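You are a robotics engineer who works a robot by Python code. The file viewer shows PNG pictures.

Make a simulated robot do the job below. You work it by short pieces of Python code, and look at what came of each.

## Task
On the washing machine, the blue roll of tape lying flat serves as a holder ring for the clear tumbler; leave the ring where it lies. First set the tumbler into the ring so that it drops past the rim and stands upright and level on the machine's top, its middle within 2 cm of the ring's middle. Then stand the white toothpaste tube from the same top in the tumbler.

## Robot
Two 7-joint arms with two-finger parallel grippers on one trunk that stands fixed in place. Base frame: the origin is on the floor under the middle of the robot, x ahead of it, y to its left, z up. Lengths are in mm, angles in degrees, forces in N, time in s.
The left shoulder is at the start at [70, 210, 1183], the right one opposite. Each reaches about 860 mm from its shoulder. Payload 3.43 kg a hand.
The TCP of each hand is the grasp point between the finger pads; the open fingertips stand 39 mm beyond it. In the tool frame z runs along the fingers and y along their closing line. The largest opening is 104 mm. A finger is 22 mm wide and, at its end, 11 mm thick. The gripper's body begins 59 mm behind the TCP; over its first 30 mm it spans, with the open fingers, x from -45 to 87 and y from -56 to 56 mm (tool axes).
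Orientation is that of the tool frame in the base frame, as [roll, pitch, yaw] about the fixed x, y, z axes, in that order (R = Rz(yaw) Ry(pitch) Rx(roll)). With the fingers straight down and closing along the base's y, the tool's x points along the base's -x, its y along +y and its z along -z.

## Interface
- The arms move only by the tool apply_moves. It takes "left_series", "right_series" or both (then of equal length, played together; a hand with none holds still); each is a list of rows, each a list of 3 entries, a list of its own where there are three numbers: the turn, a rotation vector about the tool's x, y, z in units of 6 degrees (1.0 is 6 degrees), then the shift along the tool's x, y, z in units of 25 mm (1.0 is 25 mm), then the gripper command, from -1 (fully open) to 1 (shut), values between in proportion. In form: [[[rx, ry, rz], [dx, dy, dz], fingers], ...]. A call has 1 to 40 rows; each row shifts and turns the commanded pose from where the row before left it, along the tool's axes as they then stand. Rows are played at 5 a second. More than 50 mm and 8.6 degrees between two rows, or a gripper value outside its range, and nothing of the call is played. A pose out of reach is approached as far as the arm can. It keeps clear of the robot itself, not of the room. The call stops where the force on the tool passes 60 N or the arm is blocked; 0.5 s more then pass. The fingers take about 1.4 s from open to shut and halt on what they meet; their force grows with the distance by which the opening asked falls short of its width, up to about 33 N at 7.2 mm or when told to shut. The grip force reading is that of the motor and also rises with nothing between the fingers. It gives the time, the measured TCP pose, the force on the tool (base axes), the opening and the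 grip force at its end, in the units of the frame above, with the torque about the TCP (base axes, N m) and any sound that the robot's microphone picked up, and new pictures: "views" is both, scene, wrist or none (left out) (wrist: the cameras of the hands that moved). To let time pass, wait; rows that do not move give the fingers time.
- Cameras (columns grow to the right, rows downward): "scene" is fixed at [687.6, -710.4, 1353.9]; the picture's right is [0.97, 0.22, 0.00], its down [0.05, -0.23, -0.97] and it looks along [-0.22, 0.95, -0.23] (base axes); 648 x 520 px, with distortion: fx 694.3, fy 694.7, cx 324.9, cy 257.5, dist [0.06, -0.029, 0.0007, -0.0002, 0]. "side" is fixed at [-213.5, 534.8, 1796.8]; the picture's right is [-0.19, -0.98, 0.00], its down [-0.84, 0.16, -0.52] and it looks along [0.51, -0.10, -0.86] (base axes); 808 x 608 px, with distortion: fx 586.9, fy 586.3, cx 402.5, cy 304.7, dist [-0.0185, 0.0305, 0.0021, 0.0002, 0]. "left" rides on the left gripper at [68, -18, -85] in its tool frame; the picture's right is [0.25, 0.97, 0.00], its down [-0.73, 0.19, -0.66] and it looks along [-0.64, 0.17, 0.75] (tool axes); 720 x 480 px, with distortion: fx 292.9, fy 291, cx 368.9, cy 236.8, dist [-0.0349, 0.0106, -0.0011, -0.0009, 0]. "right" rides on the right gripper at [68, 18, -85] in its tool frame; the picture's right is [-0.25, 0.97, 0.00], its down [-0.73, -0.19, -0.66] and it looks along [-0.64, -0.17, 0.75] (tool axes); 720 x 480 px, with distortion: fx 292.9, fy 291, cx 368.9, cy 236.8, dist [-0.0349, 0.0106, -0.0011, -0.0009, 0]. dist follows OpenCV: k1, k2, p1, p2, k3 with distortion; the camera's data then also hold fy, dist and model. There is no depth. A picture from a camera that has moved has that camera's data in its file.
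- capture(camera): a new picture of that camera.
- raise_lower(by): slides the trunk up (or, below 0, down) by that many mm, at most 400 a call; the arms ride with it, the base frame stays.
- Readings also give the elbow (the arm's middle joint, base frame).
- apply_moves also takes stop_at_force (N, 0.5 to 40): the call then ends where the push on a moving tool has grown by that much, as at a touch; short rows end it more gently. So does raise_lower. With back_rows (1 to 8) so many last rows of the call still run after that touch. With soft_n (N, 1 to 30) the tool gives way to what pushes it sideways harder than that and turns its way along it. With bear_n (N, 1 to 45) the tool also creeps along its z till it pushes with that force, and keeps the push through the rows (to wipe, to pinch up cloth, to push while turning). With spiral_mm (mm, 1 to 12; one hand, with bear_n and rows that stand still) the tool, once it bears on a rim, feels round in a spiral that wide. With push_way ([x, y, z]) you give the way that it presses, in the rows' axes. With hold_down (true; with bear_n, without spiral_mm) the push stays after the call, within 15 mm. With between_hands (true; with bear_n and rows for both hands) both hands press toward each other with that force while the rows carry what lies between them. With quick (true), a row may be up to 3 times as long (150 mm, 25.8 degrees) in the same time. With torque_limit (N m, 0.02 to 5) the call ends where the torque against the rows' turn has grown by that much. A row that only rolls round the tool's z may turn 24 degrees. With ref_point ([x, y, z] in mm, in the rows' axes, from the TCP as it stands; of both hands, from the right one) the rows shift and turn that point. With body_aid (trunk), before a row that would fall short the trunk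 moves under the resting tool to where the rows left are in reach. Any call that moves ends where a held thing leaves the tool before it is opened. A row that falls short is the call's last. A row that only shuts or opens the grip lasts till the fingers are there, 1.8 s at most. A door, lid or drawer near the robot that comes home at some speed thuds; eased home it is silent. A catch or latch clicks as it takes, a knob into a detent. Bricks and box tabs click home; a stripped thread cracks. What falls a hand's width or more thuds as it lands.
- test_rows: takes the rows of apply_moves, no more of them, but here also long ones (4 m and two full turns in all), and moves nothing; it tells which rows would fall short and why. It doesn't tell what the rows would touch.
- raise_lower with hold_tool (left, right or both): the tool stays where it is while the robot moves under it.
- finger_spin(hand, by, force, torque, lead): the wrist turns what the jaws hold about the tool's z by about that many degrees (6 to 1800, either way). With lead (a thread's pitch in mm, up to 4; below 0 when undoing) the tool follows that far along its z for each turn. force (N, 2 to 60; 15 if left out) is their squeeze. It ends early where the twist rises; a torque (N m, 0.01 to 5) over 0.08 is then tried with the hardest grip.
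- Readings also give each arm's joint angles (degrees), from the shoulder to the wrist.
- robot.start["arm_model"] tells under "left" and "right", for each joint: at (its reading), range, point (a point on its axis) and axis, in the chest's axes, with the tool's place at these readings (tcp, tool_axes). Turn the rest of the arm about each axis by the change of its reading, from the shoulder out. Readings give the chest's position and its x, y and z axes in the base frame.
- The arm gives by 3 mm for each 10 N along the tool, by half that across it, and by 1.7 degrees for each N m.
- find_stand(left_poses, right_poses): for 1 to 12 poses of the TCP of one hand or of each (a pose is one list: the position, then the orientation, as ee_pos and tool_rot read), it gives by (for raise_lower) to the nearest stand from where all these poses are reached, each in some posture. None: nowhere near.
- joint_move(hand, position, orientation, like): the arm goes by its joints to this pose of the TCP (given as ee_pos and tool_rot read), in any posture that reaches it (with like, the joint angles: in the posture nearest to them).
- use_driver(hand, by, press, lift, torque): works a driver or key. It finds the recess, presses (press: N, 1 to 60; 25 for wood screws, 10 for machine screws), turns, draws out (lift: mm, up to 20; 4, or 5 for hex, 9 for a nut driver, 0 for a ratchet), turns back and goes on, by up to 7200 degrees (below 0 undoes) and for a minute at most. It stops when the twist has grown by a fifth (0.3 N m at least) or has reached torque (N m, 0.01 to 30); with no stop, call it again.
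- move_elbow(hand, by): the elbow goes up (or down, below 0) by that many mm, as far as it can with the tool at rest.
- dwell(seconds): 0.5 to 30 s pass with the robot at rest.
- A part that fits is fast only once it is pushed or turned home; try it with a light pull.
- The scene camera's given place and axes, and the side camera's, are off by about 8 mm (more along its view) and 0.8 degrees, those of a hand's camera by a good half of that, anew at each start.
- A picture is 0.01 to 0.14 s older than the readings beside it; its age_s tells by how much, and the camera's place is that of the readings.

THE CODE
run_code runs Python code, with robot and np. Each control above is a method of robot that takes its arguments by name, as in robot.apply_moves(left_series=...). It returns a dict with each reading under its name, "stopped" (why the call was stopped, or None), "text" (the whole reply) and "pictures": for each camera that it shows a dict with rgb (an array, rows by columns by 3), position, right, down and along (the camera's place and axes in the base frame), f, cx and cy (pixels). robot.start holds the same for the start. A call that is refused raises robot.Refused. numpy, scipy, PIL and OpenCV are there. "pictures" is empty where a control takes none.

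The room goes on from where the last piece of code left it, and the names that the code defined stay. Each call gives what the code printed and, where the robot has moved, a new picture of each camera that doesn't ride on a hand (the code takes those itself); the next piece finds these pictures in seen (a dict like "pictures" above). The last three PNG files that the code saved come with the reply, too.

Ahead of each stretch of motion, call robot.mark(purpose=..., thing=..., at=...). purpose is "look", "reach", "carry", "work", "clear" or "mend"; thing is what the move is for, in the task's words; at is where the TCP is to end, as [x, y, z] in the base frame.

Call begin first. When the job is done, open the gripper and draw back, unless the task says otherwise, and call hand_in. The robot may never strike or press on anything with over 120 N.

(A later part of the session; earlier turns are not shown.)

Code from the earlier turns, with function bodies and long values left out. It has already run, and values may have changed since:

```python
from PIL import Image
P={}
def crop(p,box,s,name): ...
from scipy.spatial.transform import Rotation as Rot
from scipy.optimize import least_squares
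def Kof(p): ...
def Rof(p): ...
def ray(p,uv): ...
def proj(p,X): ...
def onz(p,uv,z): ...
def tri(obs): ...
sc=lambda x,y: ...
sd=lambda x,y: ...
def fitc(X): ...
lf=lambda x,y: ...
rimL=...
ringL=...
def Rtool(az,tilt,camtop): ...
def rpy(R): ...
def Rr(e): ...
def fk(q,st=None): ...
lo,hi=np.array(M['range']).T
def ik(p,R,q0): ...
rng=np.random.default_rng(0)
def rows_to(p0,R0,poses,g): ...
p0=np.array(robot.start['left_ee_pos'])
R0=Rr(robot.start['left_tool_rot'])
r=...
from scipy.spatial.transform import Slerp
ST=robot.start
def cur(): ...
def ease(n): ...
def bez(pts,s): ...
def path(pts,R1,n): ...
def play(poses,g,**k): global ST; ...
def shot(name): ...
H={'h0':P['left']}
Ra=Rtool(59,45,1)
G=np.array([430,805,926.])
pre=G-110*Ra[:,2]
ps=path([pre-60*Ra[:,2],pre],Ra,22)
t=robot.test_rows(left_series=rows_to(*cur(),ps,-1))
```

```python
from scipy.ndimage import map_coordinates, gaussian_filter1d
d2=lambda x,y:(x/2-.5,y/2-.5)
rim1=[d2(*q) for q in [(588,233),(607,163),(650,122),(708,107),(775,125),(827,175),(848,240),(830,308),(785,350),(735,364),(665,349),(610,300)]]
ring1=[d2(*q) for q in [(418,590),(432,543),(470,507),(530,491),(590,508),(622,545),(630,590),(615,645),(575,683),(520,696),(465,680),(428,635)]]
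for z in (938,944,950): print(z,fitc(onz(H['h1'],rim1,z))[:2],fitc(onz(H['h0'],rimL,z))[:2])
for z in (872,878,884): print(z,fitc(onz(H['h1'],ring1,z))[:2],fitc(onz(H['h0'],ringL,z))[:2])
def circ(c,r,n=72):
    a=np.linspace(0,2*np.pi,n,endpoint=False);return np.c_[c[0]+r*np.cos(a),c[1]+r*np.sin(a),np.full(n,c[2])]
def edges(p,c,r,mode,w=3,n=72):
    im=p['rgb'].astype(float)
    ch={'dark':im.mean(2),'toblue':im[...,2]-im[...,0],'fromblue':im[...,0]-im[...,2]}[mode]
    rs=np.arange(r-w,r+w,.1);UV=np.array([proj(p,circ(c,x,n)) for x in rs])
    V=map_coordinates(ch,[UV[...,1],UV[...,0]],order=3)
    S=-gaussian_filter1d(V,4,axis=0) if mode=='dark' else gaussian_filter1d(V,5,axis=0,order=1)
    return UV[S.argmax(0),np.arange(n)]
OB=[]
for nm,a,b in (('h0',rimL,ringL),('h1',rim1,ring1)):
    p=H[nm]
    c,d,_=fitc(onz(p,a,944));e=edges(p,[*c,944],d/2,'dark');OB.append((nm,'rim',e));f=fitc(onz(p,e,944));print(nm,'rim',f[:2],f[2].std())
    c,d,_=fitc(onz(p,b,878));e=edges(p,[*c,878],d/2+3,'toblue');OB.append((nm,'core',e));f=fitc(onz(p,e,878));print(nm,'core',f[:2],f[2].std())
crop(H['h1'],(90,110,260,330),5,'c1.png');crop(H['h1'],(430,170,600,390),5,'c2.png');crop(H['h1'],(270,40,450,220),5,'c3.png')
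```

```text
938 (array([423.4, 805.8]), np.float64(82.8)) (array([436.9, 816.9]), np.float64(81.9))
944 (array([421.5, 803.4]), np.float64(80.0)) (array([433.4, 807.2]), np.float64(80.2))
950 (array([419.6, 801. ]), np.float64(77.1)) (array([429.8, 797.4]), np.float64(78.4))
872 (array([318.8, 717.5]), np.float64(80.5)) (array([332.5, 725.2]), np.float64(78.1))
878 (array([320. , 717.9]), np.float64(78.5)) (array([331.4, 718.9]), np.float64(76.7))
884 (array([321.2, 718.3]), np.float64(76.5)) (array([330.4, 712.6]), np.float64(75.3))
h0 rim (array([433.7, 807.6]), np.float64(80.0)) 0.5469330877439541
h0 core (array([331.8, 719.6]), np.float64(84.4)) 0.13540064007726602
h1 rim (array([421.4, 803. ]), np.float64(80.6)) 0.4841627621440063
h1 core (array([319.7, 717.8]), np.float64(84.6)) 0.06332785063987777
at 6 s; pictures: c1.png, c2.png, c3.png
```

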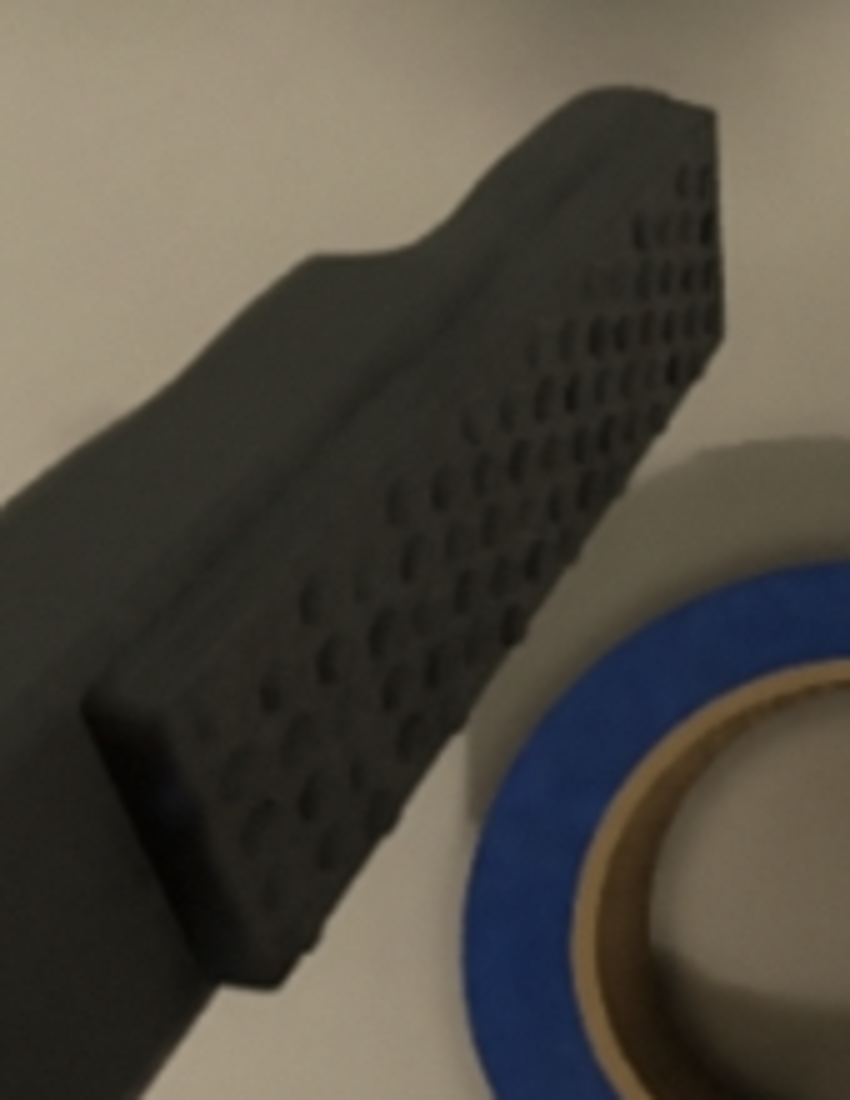

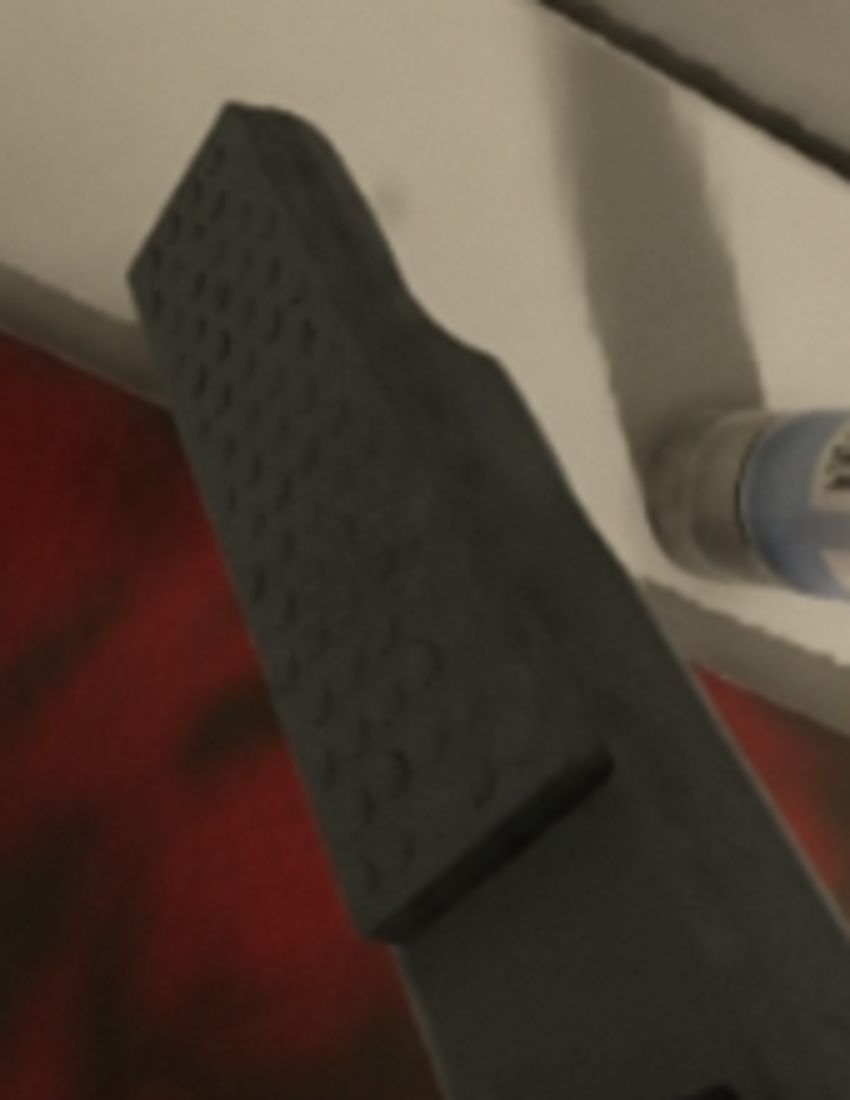

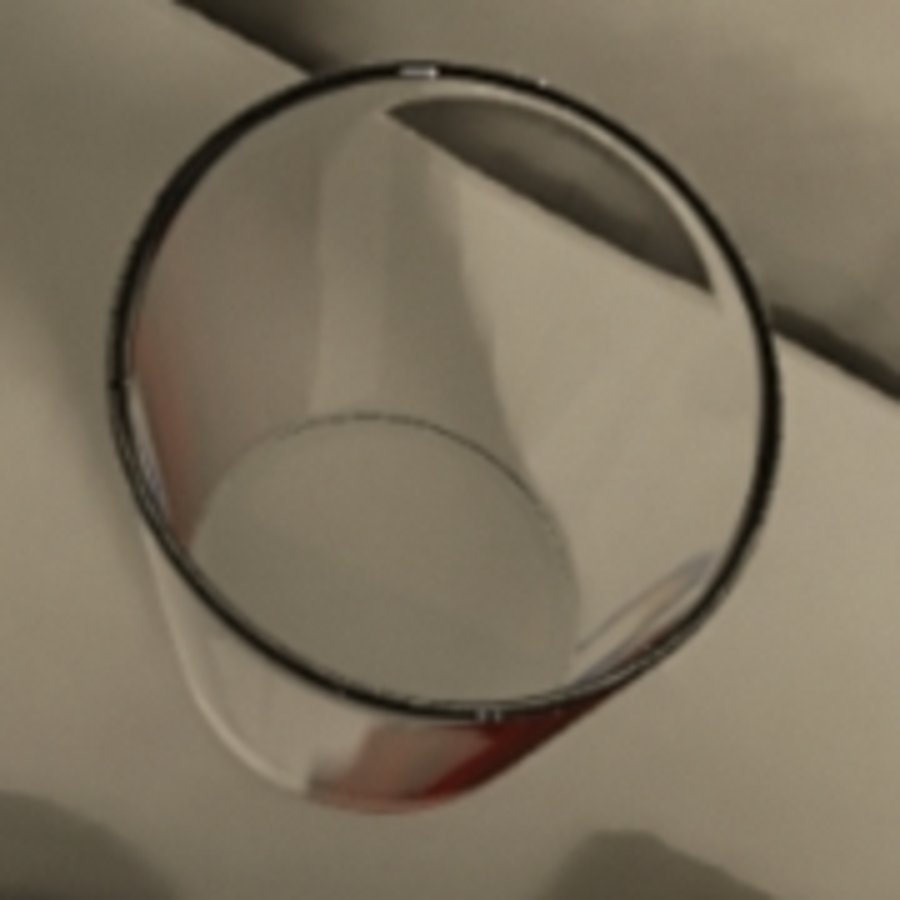

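```python
Cn=np.array([68,-18,-85.]);
pp,RR=H['h1']['tcp'];Cn=RR.T@(H['h1']['position']-pp);An=Rof(H['h1'])@RR;print(Cn,An)
def cam(p,x,tool=False):
    q=dict(p);pp,RR=p['tcp']
    if tool: c=Cn;A=An;pp=np.zeros(3);RR=np.eye(3)
    else: c=RR.T@(p['position']-pp);A=Rof(p)@RR
    A=A@Rot.from_rotvec(x[3:6],degrees=True).as_matrix().T@RR.T
    q['position']=pp+RR@(c+x[:3]);q['right'],q['down'],q['along']=A;return q
a=lambda x,y:(90+x/5-.5,110+y/5-.5);b=lambda x,y:(430+x/5-.5,170+y/5-.5)
FU=np.array([a(717,110),a(725,342),b(227,100),b(127,277),a(278,991),b(364,937)])
def FX(w,zb,zt): return np.array([[w,-51.9,zt],[-w,-51.9,zt],[w,51.9,zt],[-w,51.9,zt],[-w,-51.9,zb],[-w,51.9,zb]])
print(proj(cam(H['h1'],np.zeros(6),1),FX(11,-20,39))-FU)
def res(v):
    x=v[:6];r=[x[:3]/3,x[3:]/.35]
    for nm,k,e in OB:
        c=v[6:10] if k=='rim' else v[10:14]
        X=onz(cam(H[nm],x),e,c[2]);r.append((np.linalg.norm(X[:,:2]-c[:2],axis=1)-c[3])/(2.5 if k=='rim' else 1.5))
    r.append((proj(cam(H['h1'],x,1),FX(*v[14:17]))-FU).ravel()/1.0);r.append([(v[14]-11)/.7,(v[16]-39)/.7])
    return np.concatenate(r)
s=least_squares(res,np.r_[np.zeros(6),425,803,944,40,322,718,878,42,11,-20,39]);V=s.x
print(V.round(2),s.cost);print(np.sqrt(np.diag(np.linalg.inv(s.jac.T@s.jac))).round(2));print(s.fun[-14:].round(1))
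```

```text
[ 68.01639891 -18.99379461 -85.66169065] [[ 0.25312901  0.96743077  0.00184797]
 [-0.72953168  0.19213639 -0.6564047 ]
 [-0.63538116  0.16480692  0.75440669]]
[[ 28.71430744  -2.50687136]
 [ 26.01631331  -4.78511394]
 [  5.45619413  -6.96841494]
 [  5.306331    -7.76722663]
 [ 64.56004538 -45.85890435]
 [ -6.66093521 -47.32628565]]
[-2.8700e+00  7.1500e+00  1.1580e+01 -9.0000e-02  2.6000e-01 -1.1000e-01
  4.2966e+02  8.0265e+02  9.4033e+02  3.8870e+01  3.3126e+02  7.2041e+02
  8.7335e+02  4.1300e+01  1.0480e+01 -2.9650e+01  3.8470e+01] 15.992760044968875
[0.34 0.27 0.85 0.08 0.16 0.11 0.65 1.   1.5  0.29 0.33 0.62 1.24 0.16
 0.2  0.8  0.66]
[ 0.4  0.   0.5 -0.4  0.3  0.1 -0.2 -0.   0.   0.1 -0.7  0.1 -0.7 -0.8]
at 6 s; pictures: none, as the robot has not moved
```

```python
np.set_printoptions(suppress=True)
c1=cam(H['h1'],V[:6])
print('bore',fitc(onz(c1,ring1,V[12]))[:2])
e=lambda x,y:(270+x/5-.5,40+y/5-.5)
print('tumbler foot radius',np.linalg.norm(onz(c1,[e(200,720),e(250,772),e(310,803),e(380,814),e(440,805)],850)[:,:2]-V[6:8],axis=1))
G=np.array([V[6],V[7],921.])
robot.mark(purpose='reach',thing='clear tumbler',at=G.tolist())
play(path([G],Ra,9),-1);p=shot('h2')
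c2=cam(p,V[:6]);ed=edges(c2,V[6:9],V[9],'dark');f=fitc(onz(c2,ed,V[8]));print(f)
```

```text
bore (array([331.6, 720.6]), np.float64(76.5))
tumbler foot radius [36.17046692 35.55923525 34.95541527 34.43982207 34.27897753]
stopped None
clock: 7.8
left_ee_pos: [429.4, 805.4, 922.0]
left_tool_rot: [-179.9, -45.1, 59.1]
left_ft_force: [-0.6, -0.5, -0.1]
left_moment: [0.02, -0.01, 0.05]
left_gripper_width: 103.8
left_gripper_force: 0.0
left_joint angles: [-42.4, 113.3, -12.6, 72.2, -18.9, -10.1, -22.2]
left_elbow: [180.1, 538.6, 1263.4]
left joints allow a turn about the tool's z of: [190.0, -220.0]
trunk travel left (down, up): [-678.0, 262.0]
chest position: [2.9, 2.6, 1183.4]
(array([429. , 800.7]), np.float64(76.3), array([-0. , -0.1, -0.1, -0.1, -0.1, -0.1, -0.3, -0.5, -0.5, -0.4, -0.1,
       -0.3, -0.2, -0.1, -0.1,  5.3,  0.7,  0.1,  0.3,  0.3,  0.3,  0.3,
        0.3,  0.3, -0.9, -1. , -1.2, -0.7, -0.6, -0.6, -0.5, -0.5, -0.5,
       -0.5, -0.5, -0.4, -0.4,  0.4,  0.4,  0.4,  0.2,  0.3,  0.3,  0.1,
        0.4,  0.4,  0.5,  0.2,  0.1,  0.1,  0.1,  0.1,  0. , -0. , -0.1,
        1.7, -0.1, -0.1, -0.2, -0.2, -0.3, -0.2, -0.3, -0.2, -0.2, -0.2,
       -0.2, -0.2, -0.2, -0.1, -0.1, -0.1]))
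at 8 s; pictures: scene, side, h2.png
```

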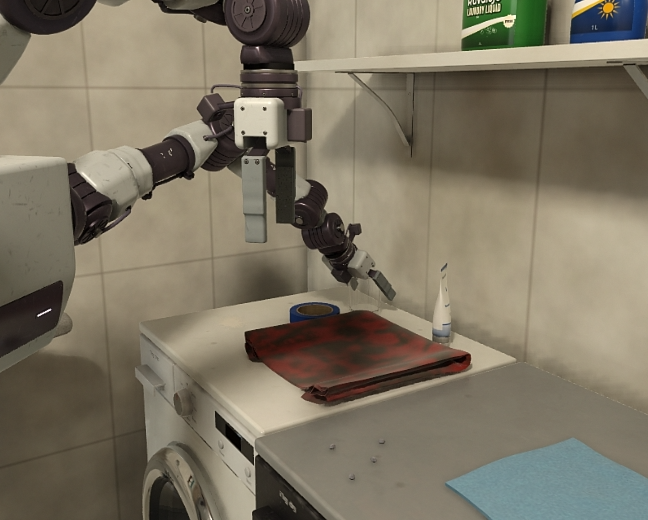

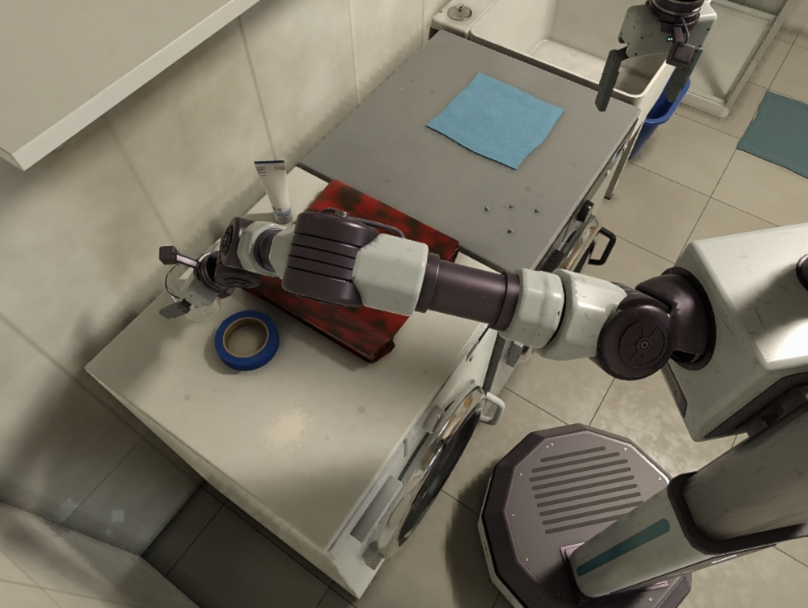

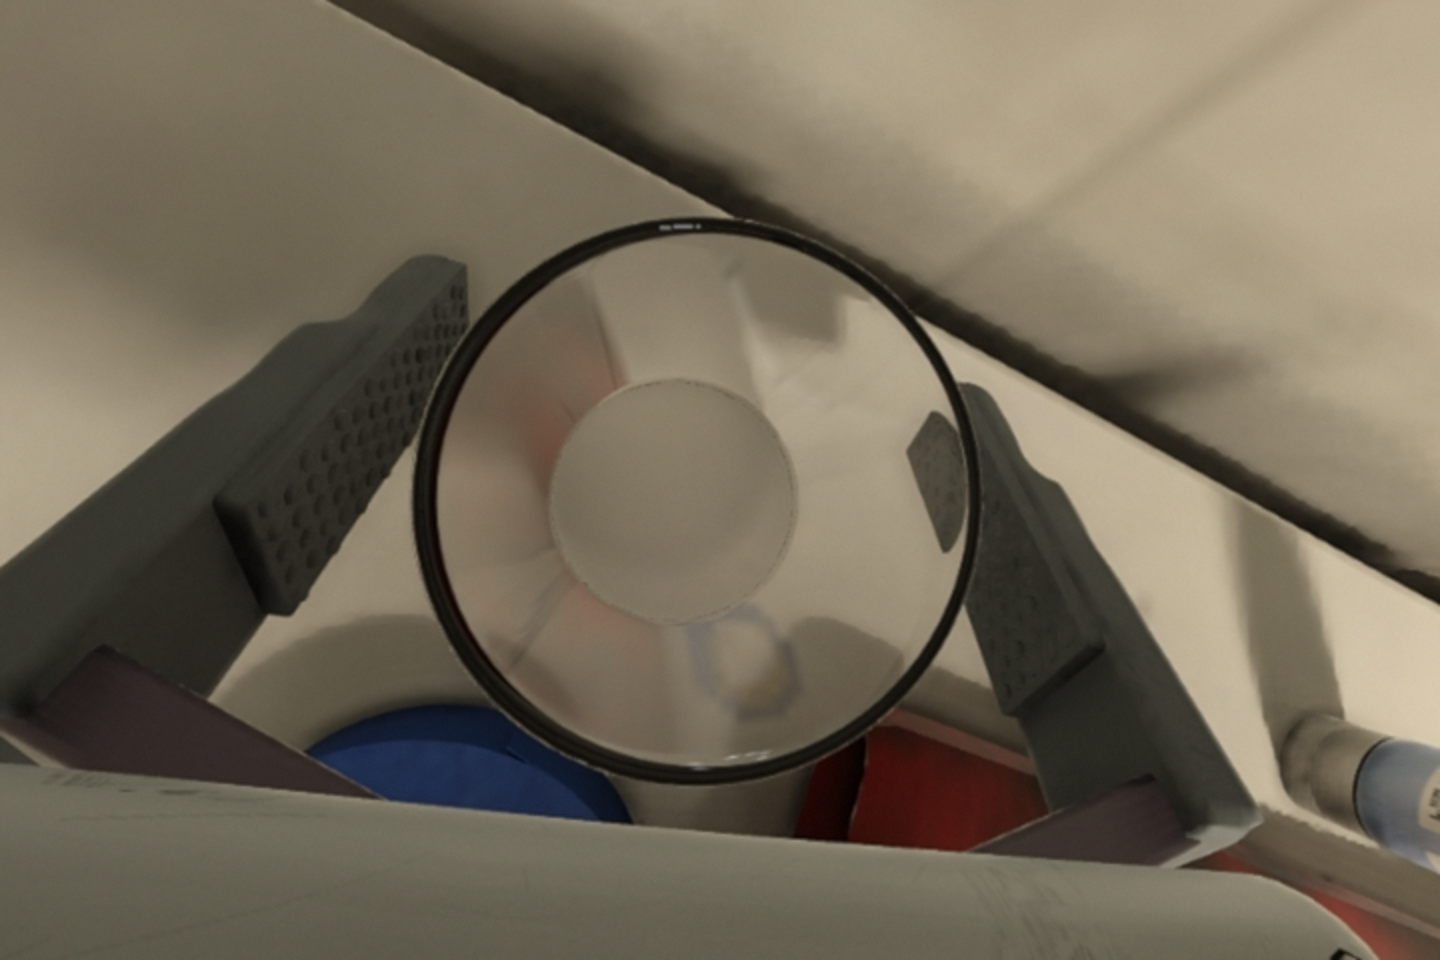

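```python
OB.append(('h2','rim',ed[np.abs(f[2])<1.3]))
s=least_squares(res,V);V=s.x;print(V.round(2),s.cost)
CMD=[pre+G-H['h1']['tcp'][0],Ra@H['h1']['tcp'][1].T@Ra]
print(CMD[0],rpy(CMD[1]))
def path(pts,R1,n):
    p,R=CMD;sl=Slerp([0,1],Rot.from_matrix([R,R1]))
    return [(bez([p]+list(pts),s),sl(min(1,s)).as_matrix()) for s in ease(n)]
def play(poses,g,**k):
    global ST,CMD
    r=robot.apply_moves(left_series=rows_to(*CMD,poses,g),**k);ST=r
    CMD=list(cur()) if r['stopped'] else [np.array(poses[-1][0]),poses[-1][1]]
    print('stopped',r['stopped'],'cmd',CMD[0].round(1));print('\n'.join(l for l in r['text'].split('\n') if not l.startswith('right') and not l.startswith('chest axes')));return r
gw=lambda w:1-2*w/104
tgt=CMD[0]+np.r_[V[6:8]-cur()[0][:2],0]
assert np.linalg.norm(tgt-CMD[0])<7
robot.mark(purpose='reach',thing='clear tumbler',at=tgt.tolist())
ps=path([tgt],CMD[1],2);ps+=[ps[-1]]*5
play(ps,[gw(w) for w in (96,88,81,76,72,72,72)]);p=shot('h3')
def rimfit(p,c):
    cc=cam(p,V[:6]);ed=edges(cc,c,V[9],'dark',w=4);f=fitc(onz(cc,ed,c[2]));ed=ed[np.abs(f[2])<1.5]
    s=least_squares(lambda v:np.linalg.norm(onz(cc,ed,v[2])[:,:2]-v[:2],axis=1)-V[9],c);return s.x
r3=rimfit(p,V[6:9]);print(r3,r3-cur()[0])
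```

```text
[ -2.54   7.02  12.05  -0.07   0.05  -0.23 429.06 801.54 940.97  38.37
 331.3  719.97 873.28  41.3   10.43 -29.42  38.59] 24.372365373974688
[428.59629456 805.0731953  919.68174593] [180.  -44.7  59. ]
stopped None cmd [428.3 801.2 919.7]
clock: 10.8
left_ee_pos: [428.7, 801.9, 920.6]
left_tool_rot: [-179.9, -44.8, 59.0]
left_ft_force: [-0.9, -0.2, -0.7]
left_mean force: [0.12, 0.14, 0.18]
left_moment: [-0.05, 0.04, 0.0]
left_gripper_width: 79.2
left_gripper_force: 31.6
left_joint angles: [-41.2, 113.3, -13.3, 73.5, -19.3, -10.8, -22.1]
left_elbow: [179.9, 539.4, 1266.1]
left joints allow a turn about the tool's z of: [190.0, -220.0]
trunk travel left (down, up): [-678.0, 262.0]
chest position: [4.5, 3.9, 1182.9]
[429.24655038 800.84051487 937.91802529] [ 0.54655038 -1.05948513 17.31802529]
at 11 s; pictures: scene, side, h3.png
```

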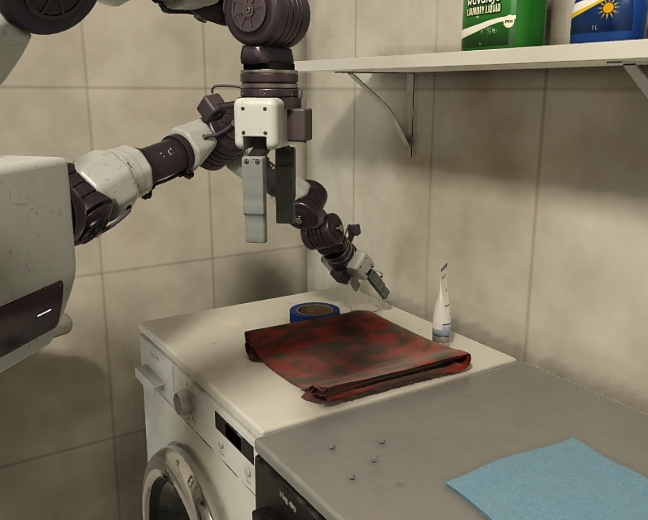

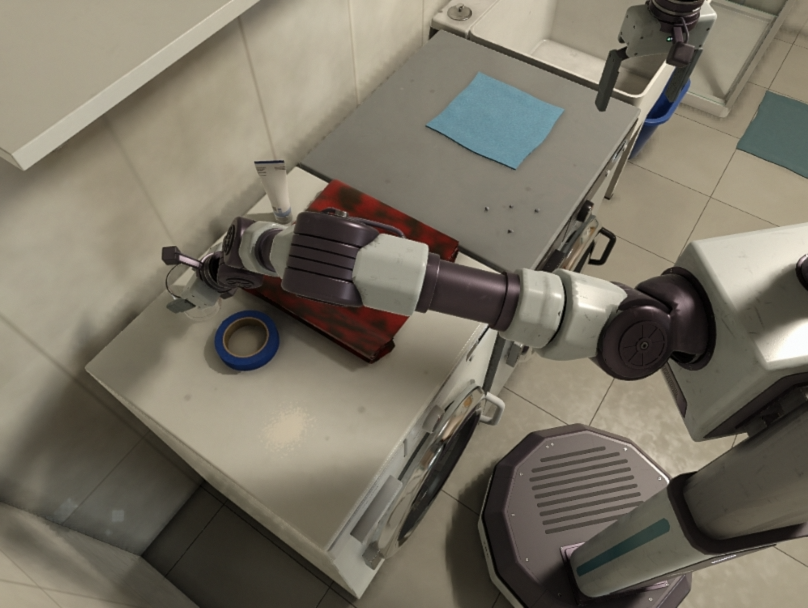

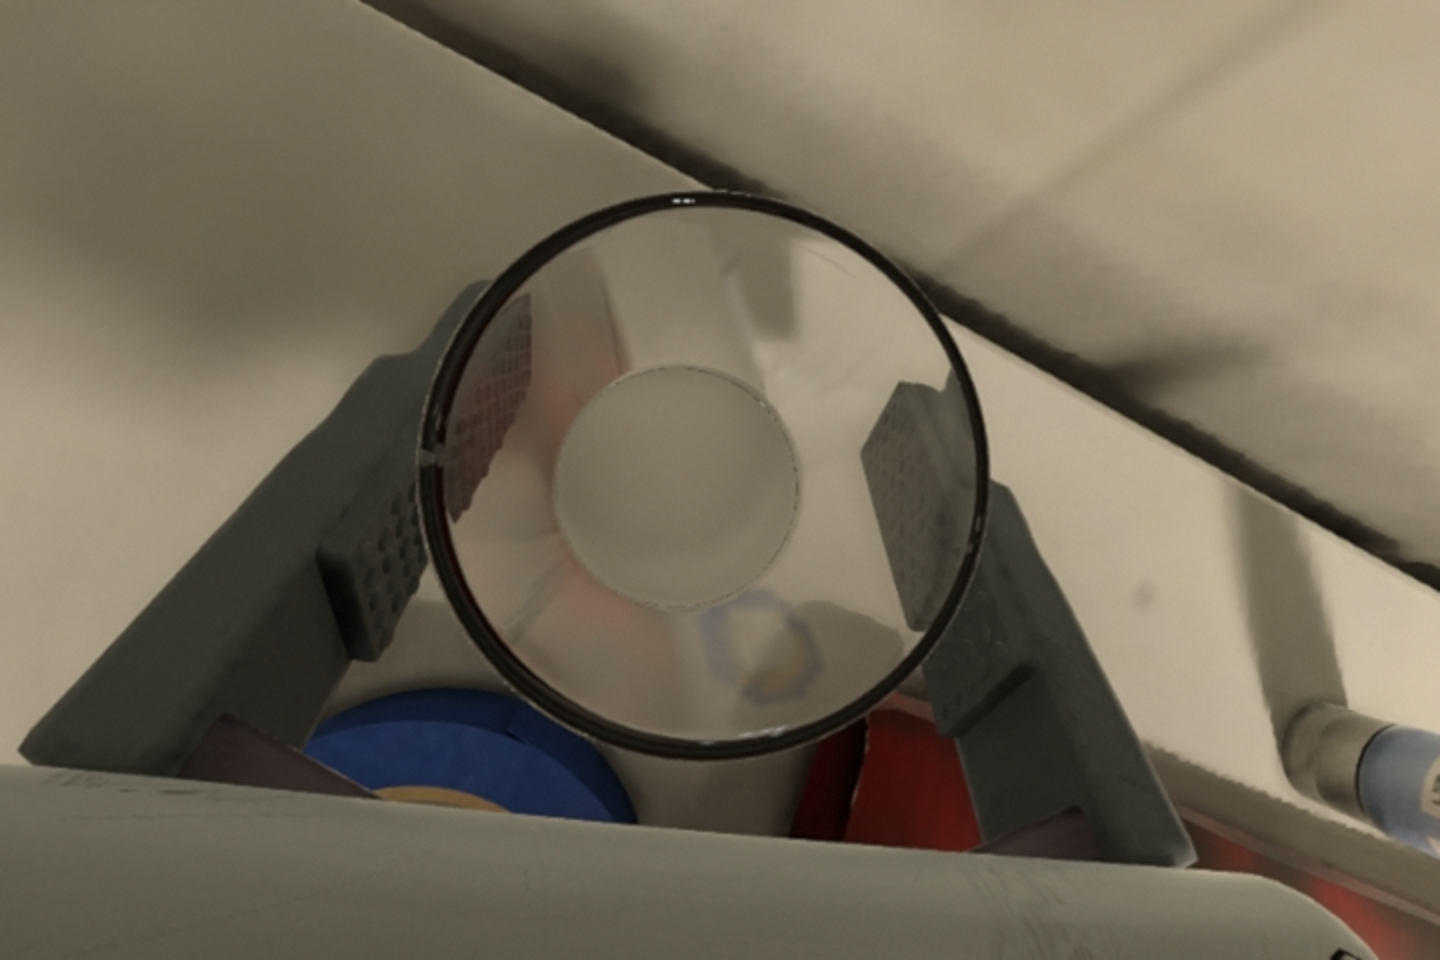

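```python
RC=V[10:12].copy();T=np.r_[RC+[-0.4,0.6],957]
robot.mark(purpose='carry',thing='clear tumbler',at=[T[0],T[1],920.5])
play(path([CMD[0]+[0,0,75],T+[0,0,35],T],CMD[1],13),gw(72));p=shot('h4')
r4=rimfit(p,cur()[0]+[0.5,-1,18]);print(r4,r4-cur()[0])
crop(p,(190,80,510,400),4,'c1.png')
```

```text
stopped None cmd [330.9 720.6 957. ]
clock: 13.7
left_ee_pos: [331.5, 718.9, 957.9]
left_tool_rot: [-180.0, -44.8, 59.0]
left_ft_force: [-0.5, 0.8, -2.8]
left_moment: [0.01, -0.01, 0.03]
left_gripper_width: 79.2
left_gripper_force: 31.8
left_joint angles: [-5.2, 122.1, -49.3, 108.1, -16.8, -26.5, -18.3]
left_elbow: [105.1, 520.8, 1349.3]
left joints allow a turn about the tool's z of: [180.0, -200.0]
trunk travel left (down, up): [-678.0, 262.0]
chest position: [3.6, 3.5, 1183.4]
[332.32313449 718.26474519 977.12845472] [ 0.82313449 -0.63525481 19.22845472]
at 14 s; pictures: scene, side, h4.png, c1.png
```

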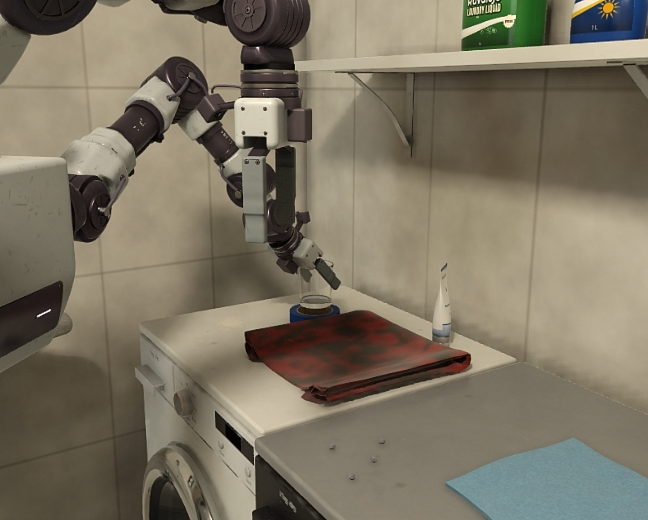

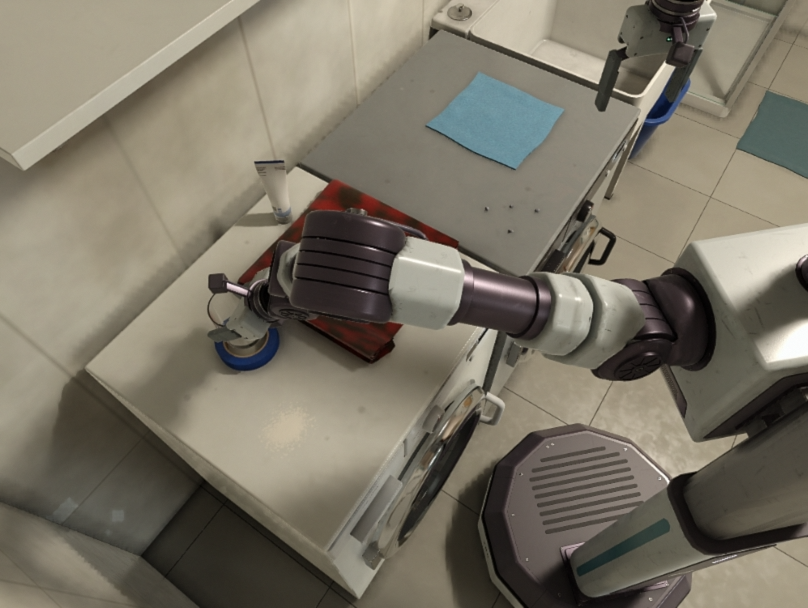

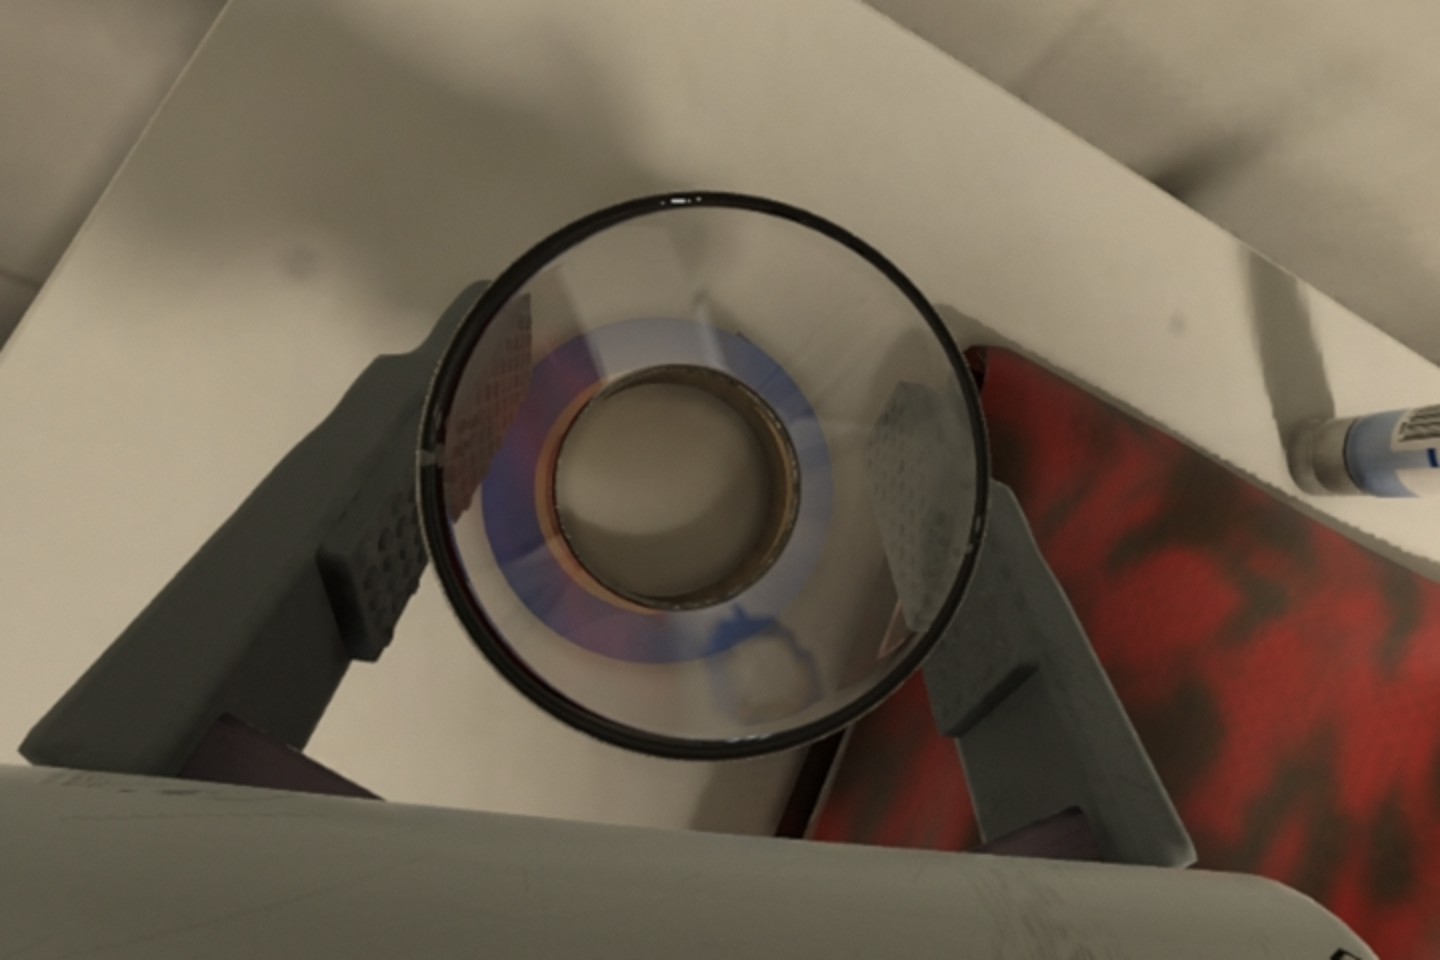

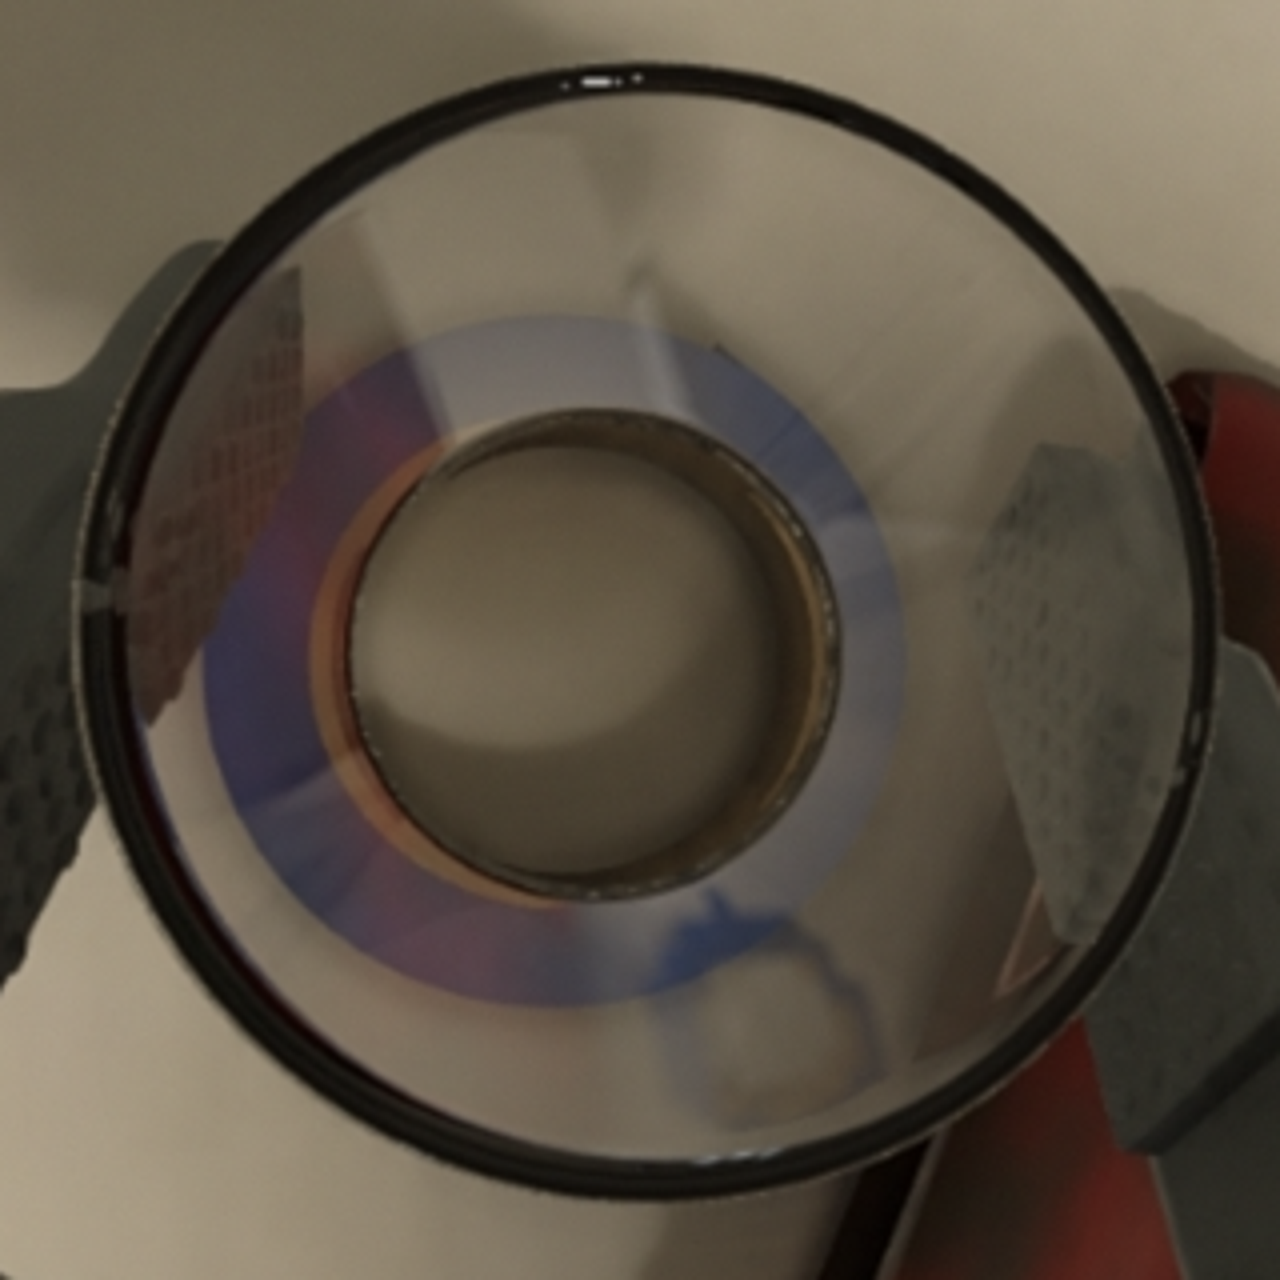

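```python
c4=cam(H['h4'],V[:6]);e=lambda x,y:(190+x/4-.5,80+y/4-.5)
outer=[e(*q) for q in [(204,680),(240,815),(330,928),(450,992),(560,1007),(650,992),(880,790),(905,650),(868,505),(790,402),(660,329),(540,315),(410,350),(320,405)]]
print('ring outer',fitc(onz(c4,outer,V[12])))
ed=edges(c1,V[10:13],55,'fromblue');f=fitc(onz(c1,ed,V[12]));print('ring outer h1',f[:2],f[2].std())
bot=[e(*q) for q in [(352,660),(385,535),(470,447),(600,410),(730,455),(812,550),(836,650),(805,770),(720,862),(600,896),(480,866),(385,775)]]
for z in (887,892,897,902): print(z,fitc(onz(c4,bot,z))[:2])
ro=[e(*q) for q in [(73,640),(120,400),(290,180),(630,63),(940,152),(1150,350),(1221,620),(1165,870),(960,1120),(650,1200),(340,1112),(135,890)]]
for z in (975,978): print(z,fitc(onz(c4,ro,z)))
print(c4['position'])
```

```text
ring outer (array([329.7, 719.3]), np.float64(108.3), array([ 0.1,  0.1,  0.1,  0.1,  0. , -0.3, -0. , -0.1, -0. ,  0.2,  0.3,
        0. , -0.5, -0.1]))
ring outer h1 (array([331.4, 720.5]), np.float64(112.0)) 0.11485867591130748
887 (array([333.1, 718.5]), np.float64(70.0))
892 (array([332.7, 718.5]), np.float64(67.9))
897 (array([332.2, 718.5]), np.float64(65.8))
902 (array([331.8, 718.5]), np.float64(63.8))
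975 (array([332.3, 718.4]), np.float64(81.5), array([ 0.1,  0.1,  0.1, -0.2, -0.6,  0.6,  0.2, -0.3,  0.3, -0.4, -0.1,
        0.1]))
978 (array([331.8, 718.4]), np.float64(78.5), array([ 0.1,  0.1,  0.1, -0.2, -0.6,  0.6,  0.2, -0.3,  0.3, -0.4, -0.1,
        0.1]))
[ 318.05923847  718.61435983 1056.16144454]
at 14 s; pictures: none, as the robot has not moved
```

```python
xy=CMD[0][:2]+[-2.0,1.2]
ps=[(np.r_[xy,z],CMD[1]) for z in (953,948,943.5,939,934.5,930,926,923,921,919.7,918.8,918.2)]
robot.mark(purpose='carry',thing='clear tumbler',at=[*xy,920.])
play(ps,gw(72),stop_at_force=4);p=shot('h5')
r5=rimfit(p,cur()[0]+[0.5,-1,18]);print(r5,r5-cur()[0])
```

```text
stopped None cmd [328.9 721.8 918.2]
clock: 16.8
left_ee_pos: [328.9, 720.1, 920.9]
left_tool_rot: [-179.8, -44.8, 59.0]
left_ft_force: [-0.6, 0.3, 0.6]
left_moment: [-0.07, -0.01, -0.01]
left_gripper_width: 79.2
left_gripper_force: 31.5
left_joint angles: [-7.1, 116.6, -49.0, 105.9, -15.2, -29.9, -21.0]
left_elbow: [109.0, 535.4, 1318.4]
left joints allow a turn about the tool's z of: [180.0, -210.0]
trunk travel left (down, up): [-678.0, 262.0]
chest position: [3.4, 3.3, 1183.5]
[331.23528179 719.61720938 937.57370158] [ 2.33528179 -0.48279062 16.67370158]
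at 17 s; pictures: scene, side, h5.png
```

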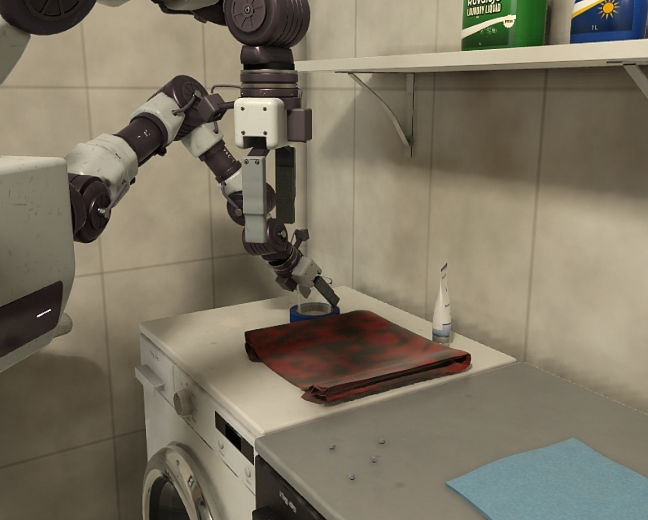

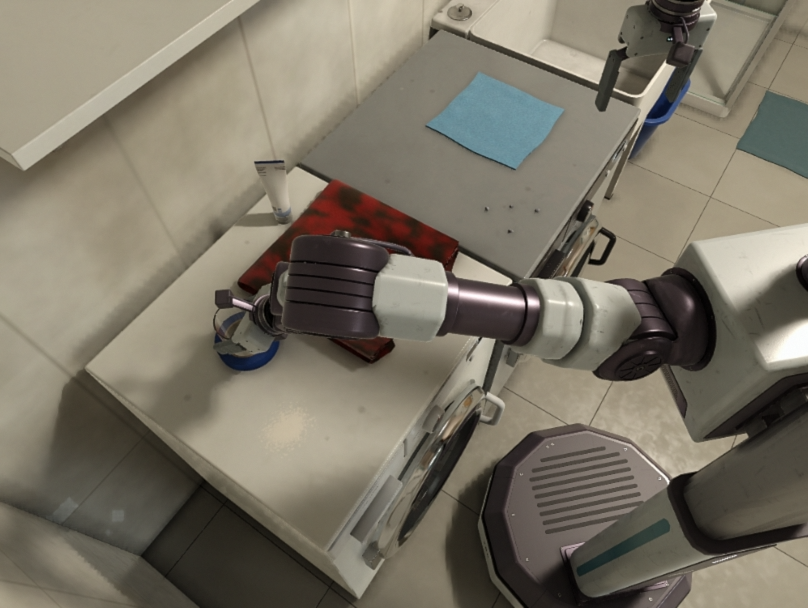

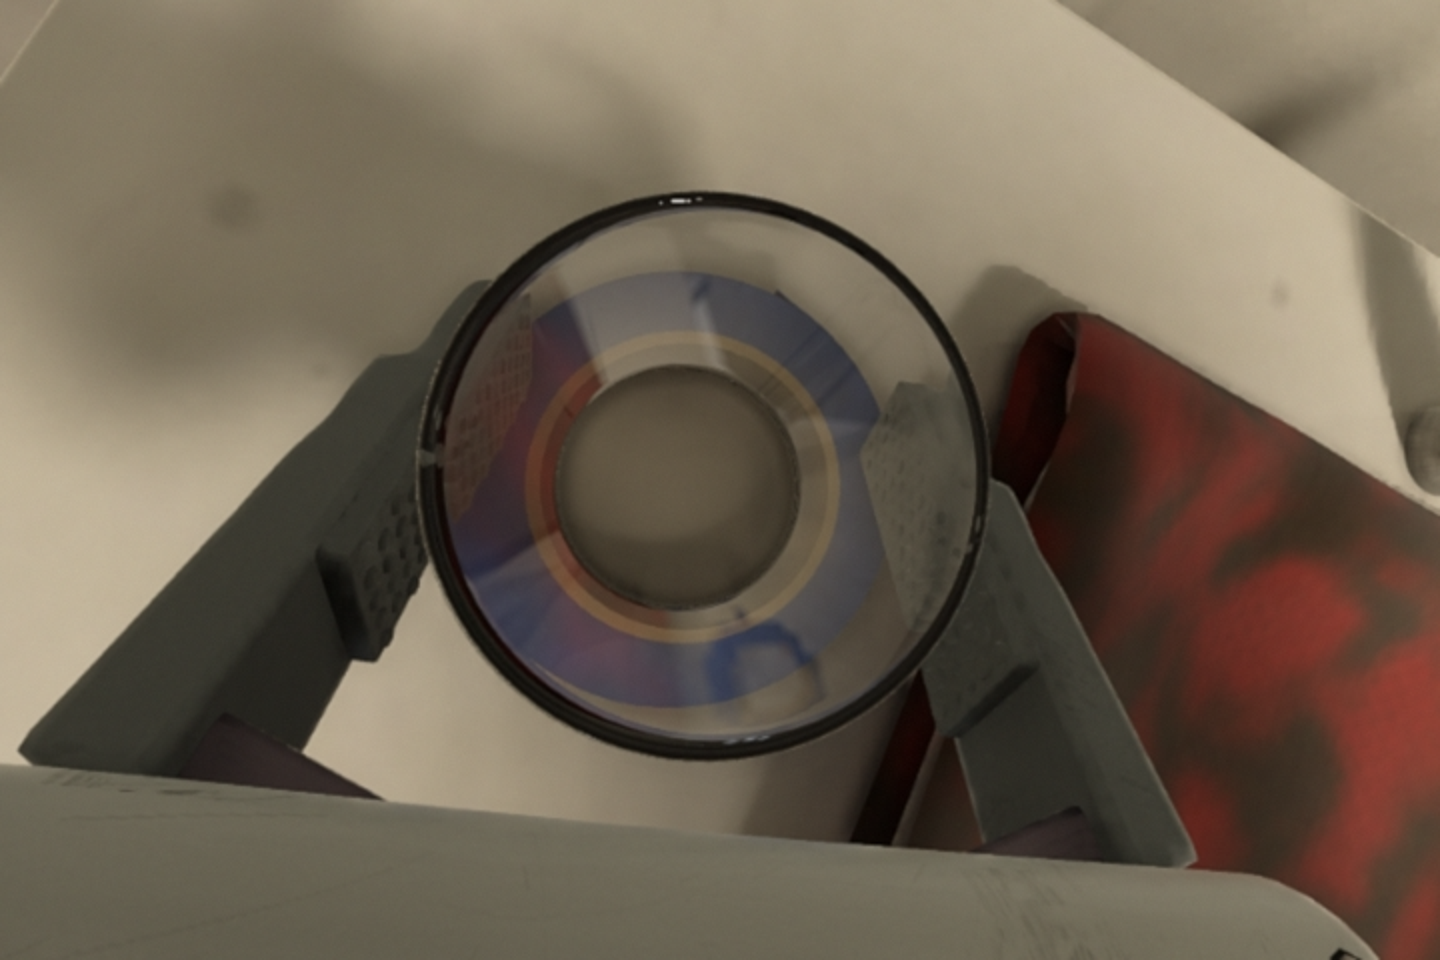

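```python
C={k:cam(H[k],V[:6]) for k in H}
l2=lambda x,y:(420+x/6-.5,240+y/6-.5)
print('spot',tri([(C['h1'],d2(1017,420)),(C['h3'],d2(1143,596)),(C['h4'],d2(1178,322)),(C['h5'],d2(1280,293))]))
# cap mid-lines: vertical planes through the camera
L=[]
for k,(u1,u2) in {'h1':(d2(1165,504),d2(1160,572)),'h2':(d2(1385,738),d2(1352,826)),'h4':(d2(1358,417),d2(1358,494)),'h0':(l2(297,700),l2(486,741))}.items():
    a1,a2=ray(C[k],u1)[:2],ray(C[k],u2)[:2];a1/=np.linalg.norm(a1);a2/=np.linalg.norm(a2);m=(a1+a2)/np.linalg.norm(a1+a2)
    n=np.array([-m[1],m[0]]);L.append((n,n@C[k]['position'][:2]));print(k,np.arccos(a1@a2)*np.linalg.norm(C[k]['position'][:2]-[615,630]))
A=np.array([l[0] for l in L]);bb=np.array([l[1] for l in L]);TB=np.linalg.lstsq(A,bb,rcond=None)[0];print(TB,A@TB-bb)
# fixed cameras adjusted to the hand camera's measurements
def adj(p,x):
    q=dict(p);q['position']=p['position']+x[:3];q['right'],q['down'],q['along']=Rof(p)@Rot.from_rotvec(x[3:],degrees=True).as_matrix().T;return q
spot=tri([(C['h1'],d2(1017,420)),(C['h3'],d2(1143,596)),(C['h4'],d2(1178,322)),(C['h5'],d2(1280,293))])[0]
def rs(v):
    s1,s2=adj(P['scene'],v[:6]),adj(P['side'],v[6:12]);ta,tb,co=v[12:15],v[15:18],v[18:21]
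    r=[v[:3]/8,v[3:6]/.6,v[6:9]/8,v[9:12]/.6]
    for p,X,uv in [(s1,[429.2,801.3,939.5],sc(476,170)),(s2,[429.2,801.3,939.5],sd(240,697)),(s1,V[10:13],sc(224,349)),(s2,V[10:13],sd(529,986)),(s2,spot,sd(534,511)),
       (s1,ta,sc(885,113)),(s2,ta,sd(571,106)),(C['h0'],ta,l2(486,741)),(s1,tb,sc(855,150)),(s2,tb,sd(720,101)),(C['h0'],tb,l2(297,700)),(s1,co,(516,359)),(s2,co,sd(781,133)),(C['h0'],co,(411,314))]:
        r.append((proj(p,X)[0]-uv)/.7)
    r.append([ta[2]-tb[2]]);r.append((A@((ta+tb)[:2]/2)-bb)/1.5);return np.concatenate(r)
s=least_squares(rs,np.r_[np.zeros(12),619,656,1017,611,601,1017,760,590,850]);W=s.x;print(W.round(1),s.cost)
ta,tb=W[12:15],W[15:18];print((ta+tb)/2,np.linalg.norm(ta-tb),np.degrees(np.arctan2(*(ta-tb)[[1,0]])))
TB=(ta+tb)[:2]/2
for az,tl in ((82,45),(82,55),(78,45),(78,55),(74,45),(74,55)):
    Rb=Rtool(az,tl,1);g=np.r_[TB,992];Rc=Rtool(60,tl,1)
    poses=[(CMD[0]-100*Ra[:,2],Ra),(g-110*Rb[:,2],Rb),(g,Rb),(g+[0,0,60],Rb),((480,650,1110),Rb),((331,720,1110),Rc),((331,720,1000),Rc)]
    print(az,tl,robot.test_rows(left_series=rows_to(*CMD,poses,gw(72)))['text'])
```

```text
spot (array([567. , 711.9, 846.3]), [array([-2.1,  1.2]), array([ 2. , -1.7]), array([1. , 0.1]), array([ 0.1, -0.1])])
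h1 34.0301720865731
h2 31.814012543873876
h4 33.52955469316406
h0 38.37154278771398
[615.69415634 630.3553996 ] [-1.40562586  1.44322001 -0.23295511  0.53645208]
[   0.3    0.5    0.4   -0.3   -0.2    0.2    2.     0.2    1.8    0.1
   -0.3   -0.1  619.4  657.7 1013.   611.4  603.3 1012.7  761.   592.9
  847. ] 2.575222204529228
[ 615.3776535   630.52715175 1012.86948223] 54.998151561963255 81.62749012576316
82 45 left hand would fall short: row 3, 4 (row 3: joint 1, 2 at its end (1 is at the shoulder); short by 58.0 mm and 0.0 degrees; another posture of the arm reaches the last pose; with body_aid the robot looks for a place from which the rows are in reach)
82 55 left hand would fall short: row 2, 3, 4 (row 2: joint 2, 5 at its end (1 is at the shoulder); short by 20.0 mm and 2.0 degrees; another posture of the arm reaches the last pose; with body_aid the robot looks for a place from which the rows are in reach)
78 45 left hand would fall short: row 3 (row 3: joint 1, 2 at its end (1 is at the shoulder); short by 17.0 mm and 0.0 degrees; another posture of the arm reaches the last pose; with body_aid the robot looks for a place from which the rows are in reach)
78 55 left hand would fall short: row 3, 4 (row 3: joint 1, 2 at its end (1 is at the shoulder); short by 37.0 mm and 0.0 degrees; another posture of the arm reaches the last pose; with body_aid the robot looks for a place from which the rows are in reach)
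74 45 every row is in reach
74 55 left hand would fall short: row 3 (row 3: joint 1, 2 at its end (1 is at the shoulder); short by 8.0 mm and 0.0 degrees; another posture of the arm reaches the last pose; with body_aid the robot looks for a place from which the rows are in reach)
at 17 s; pictures: scene, side
```

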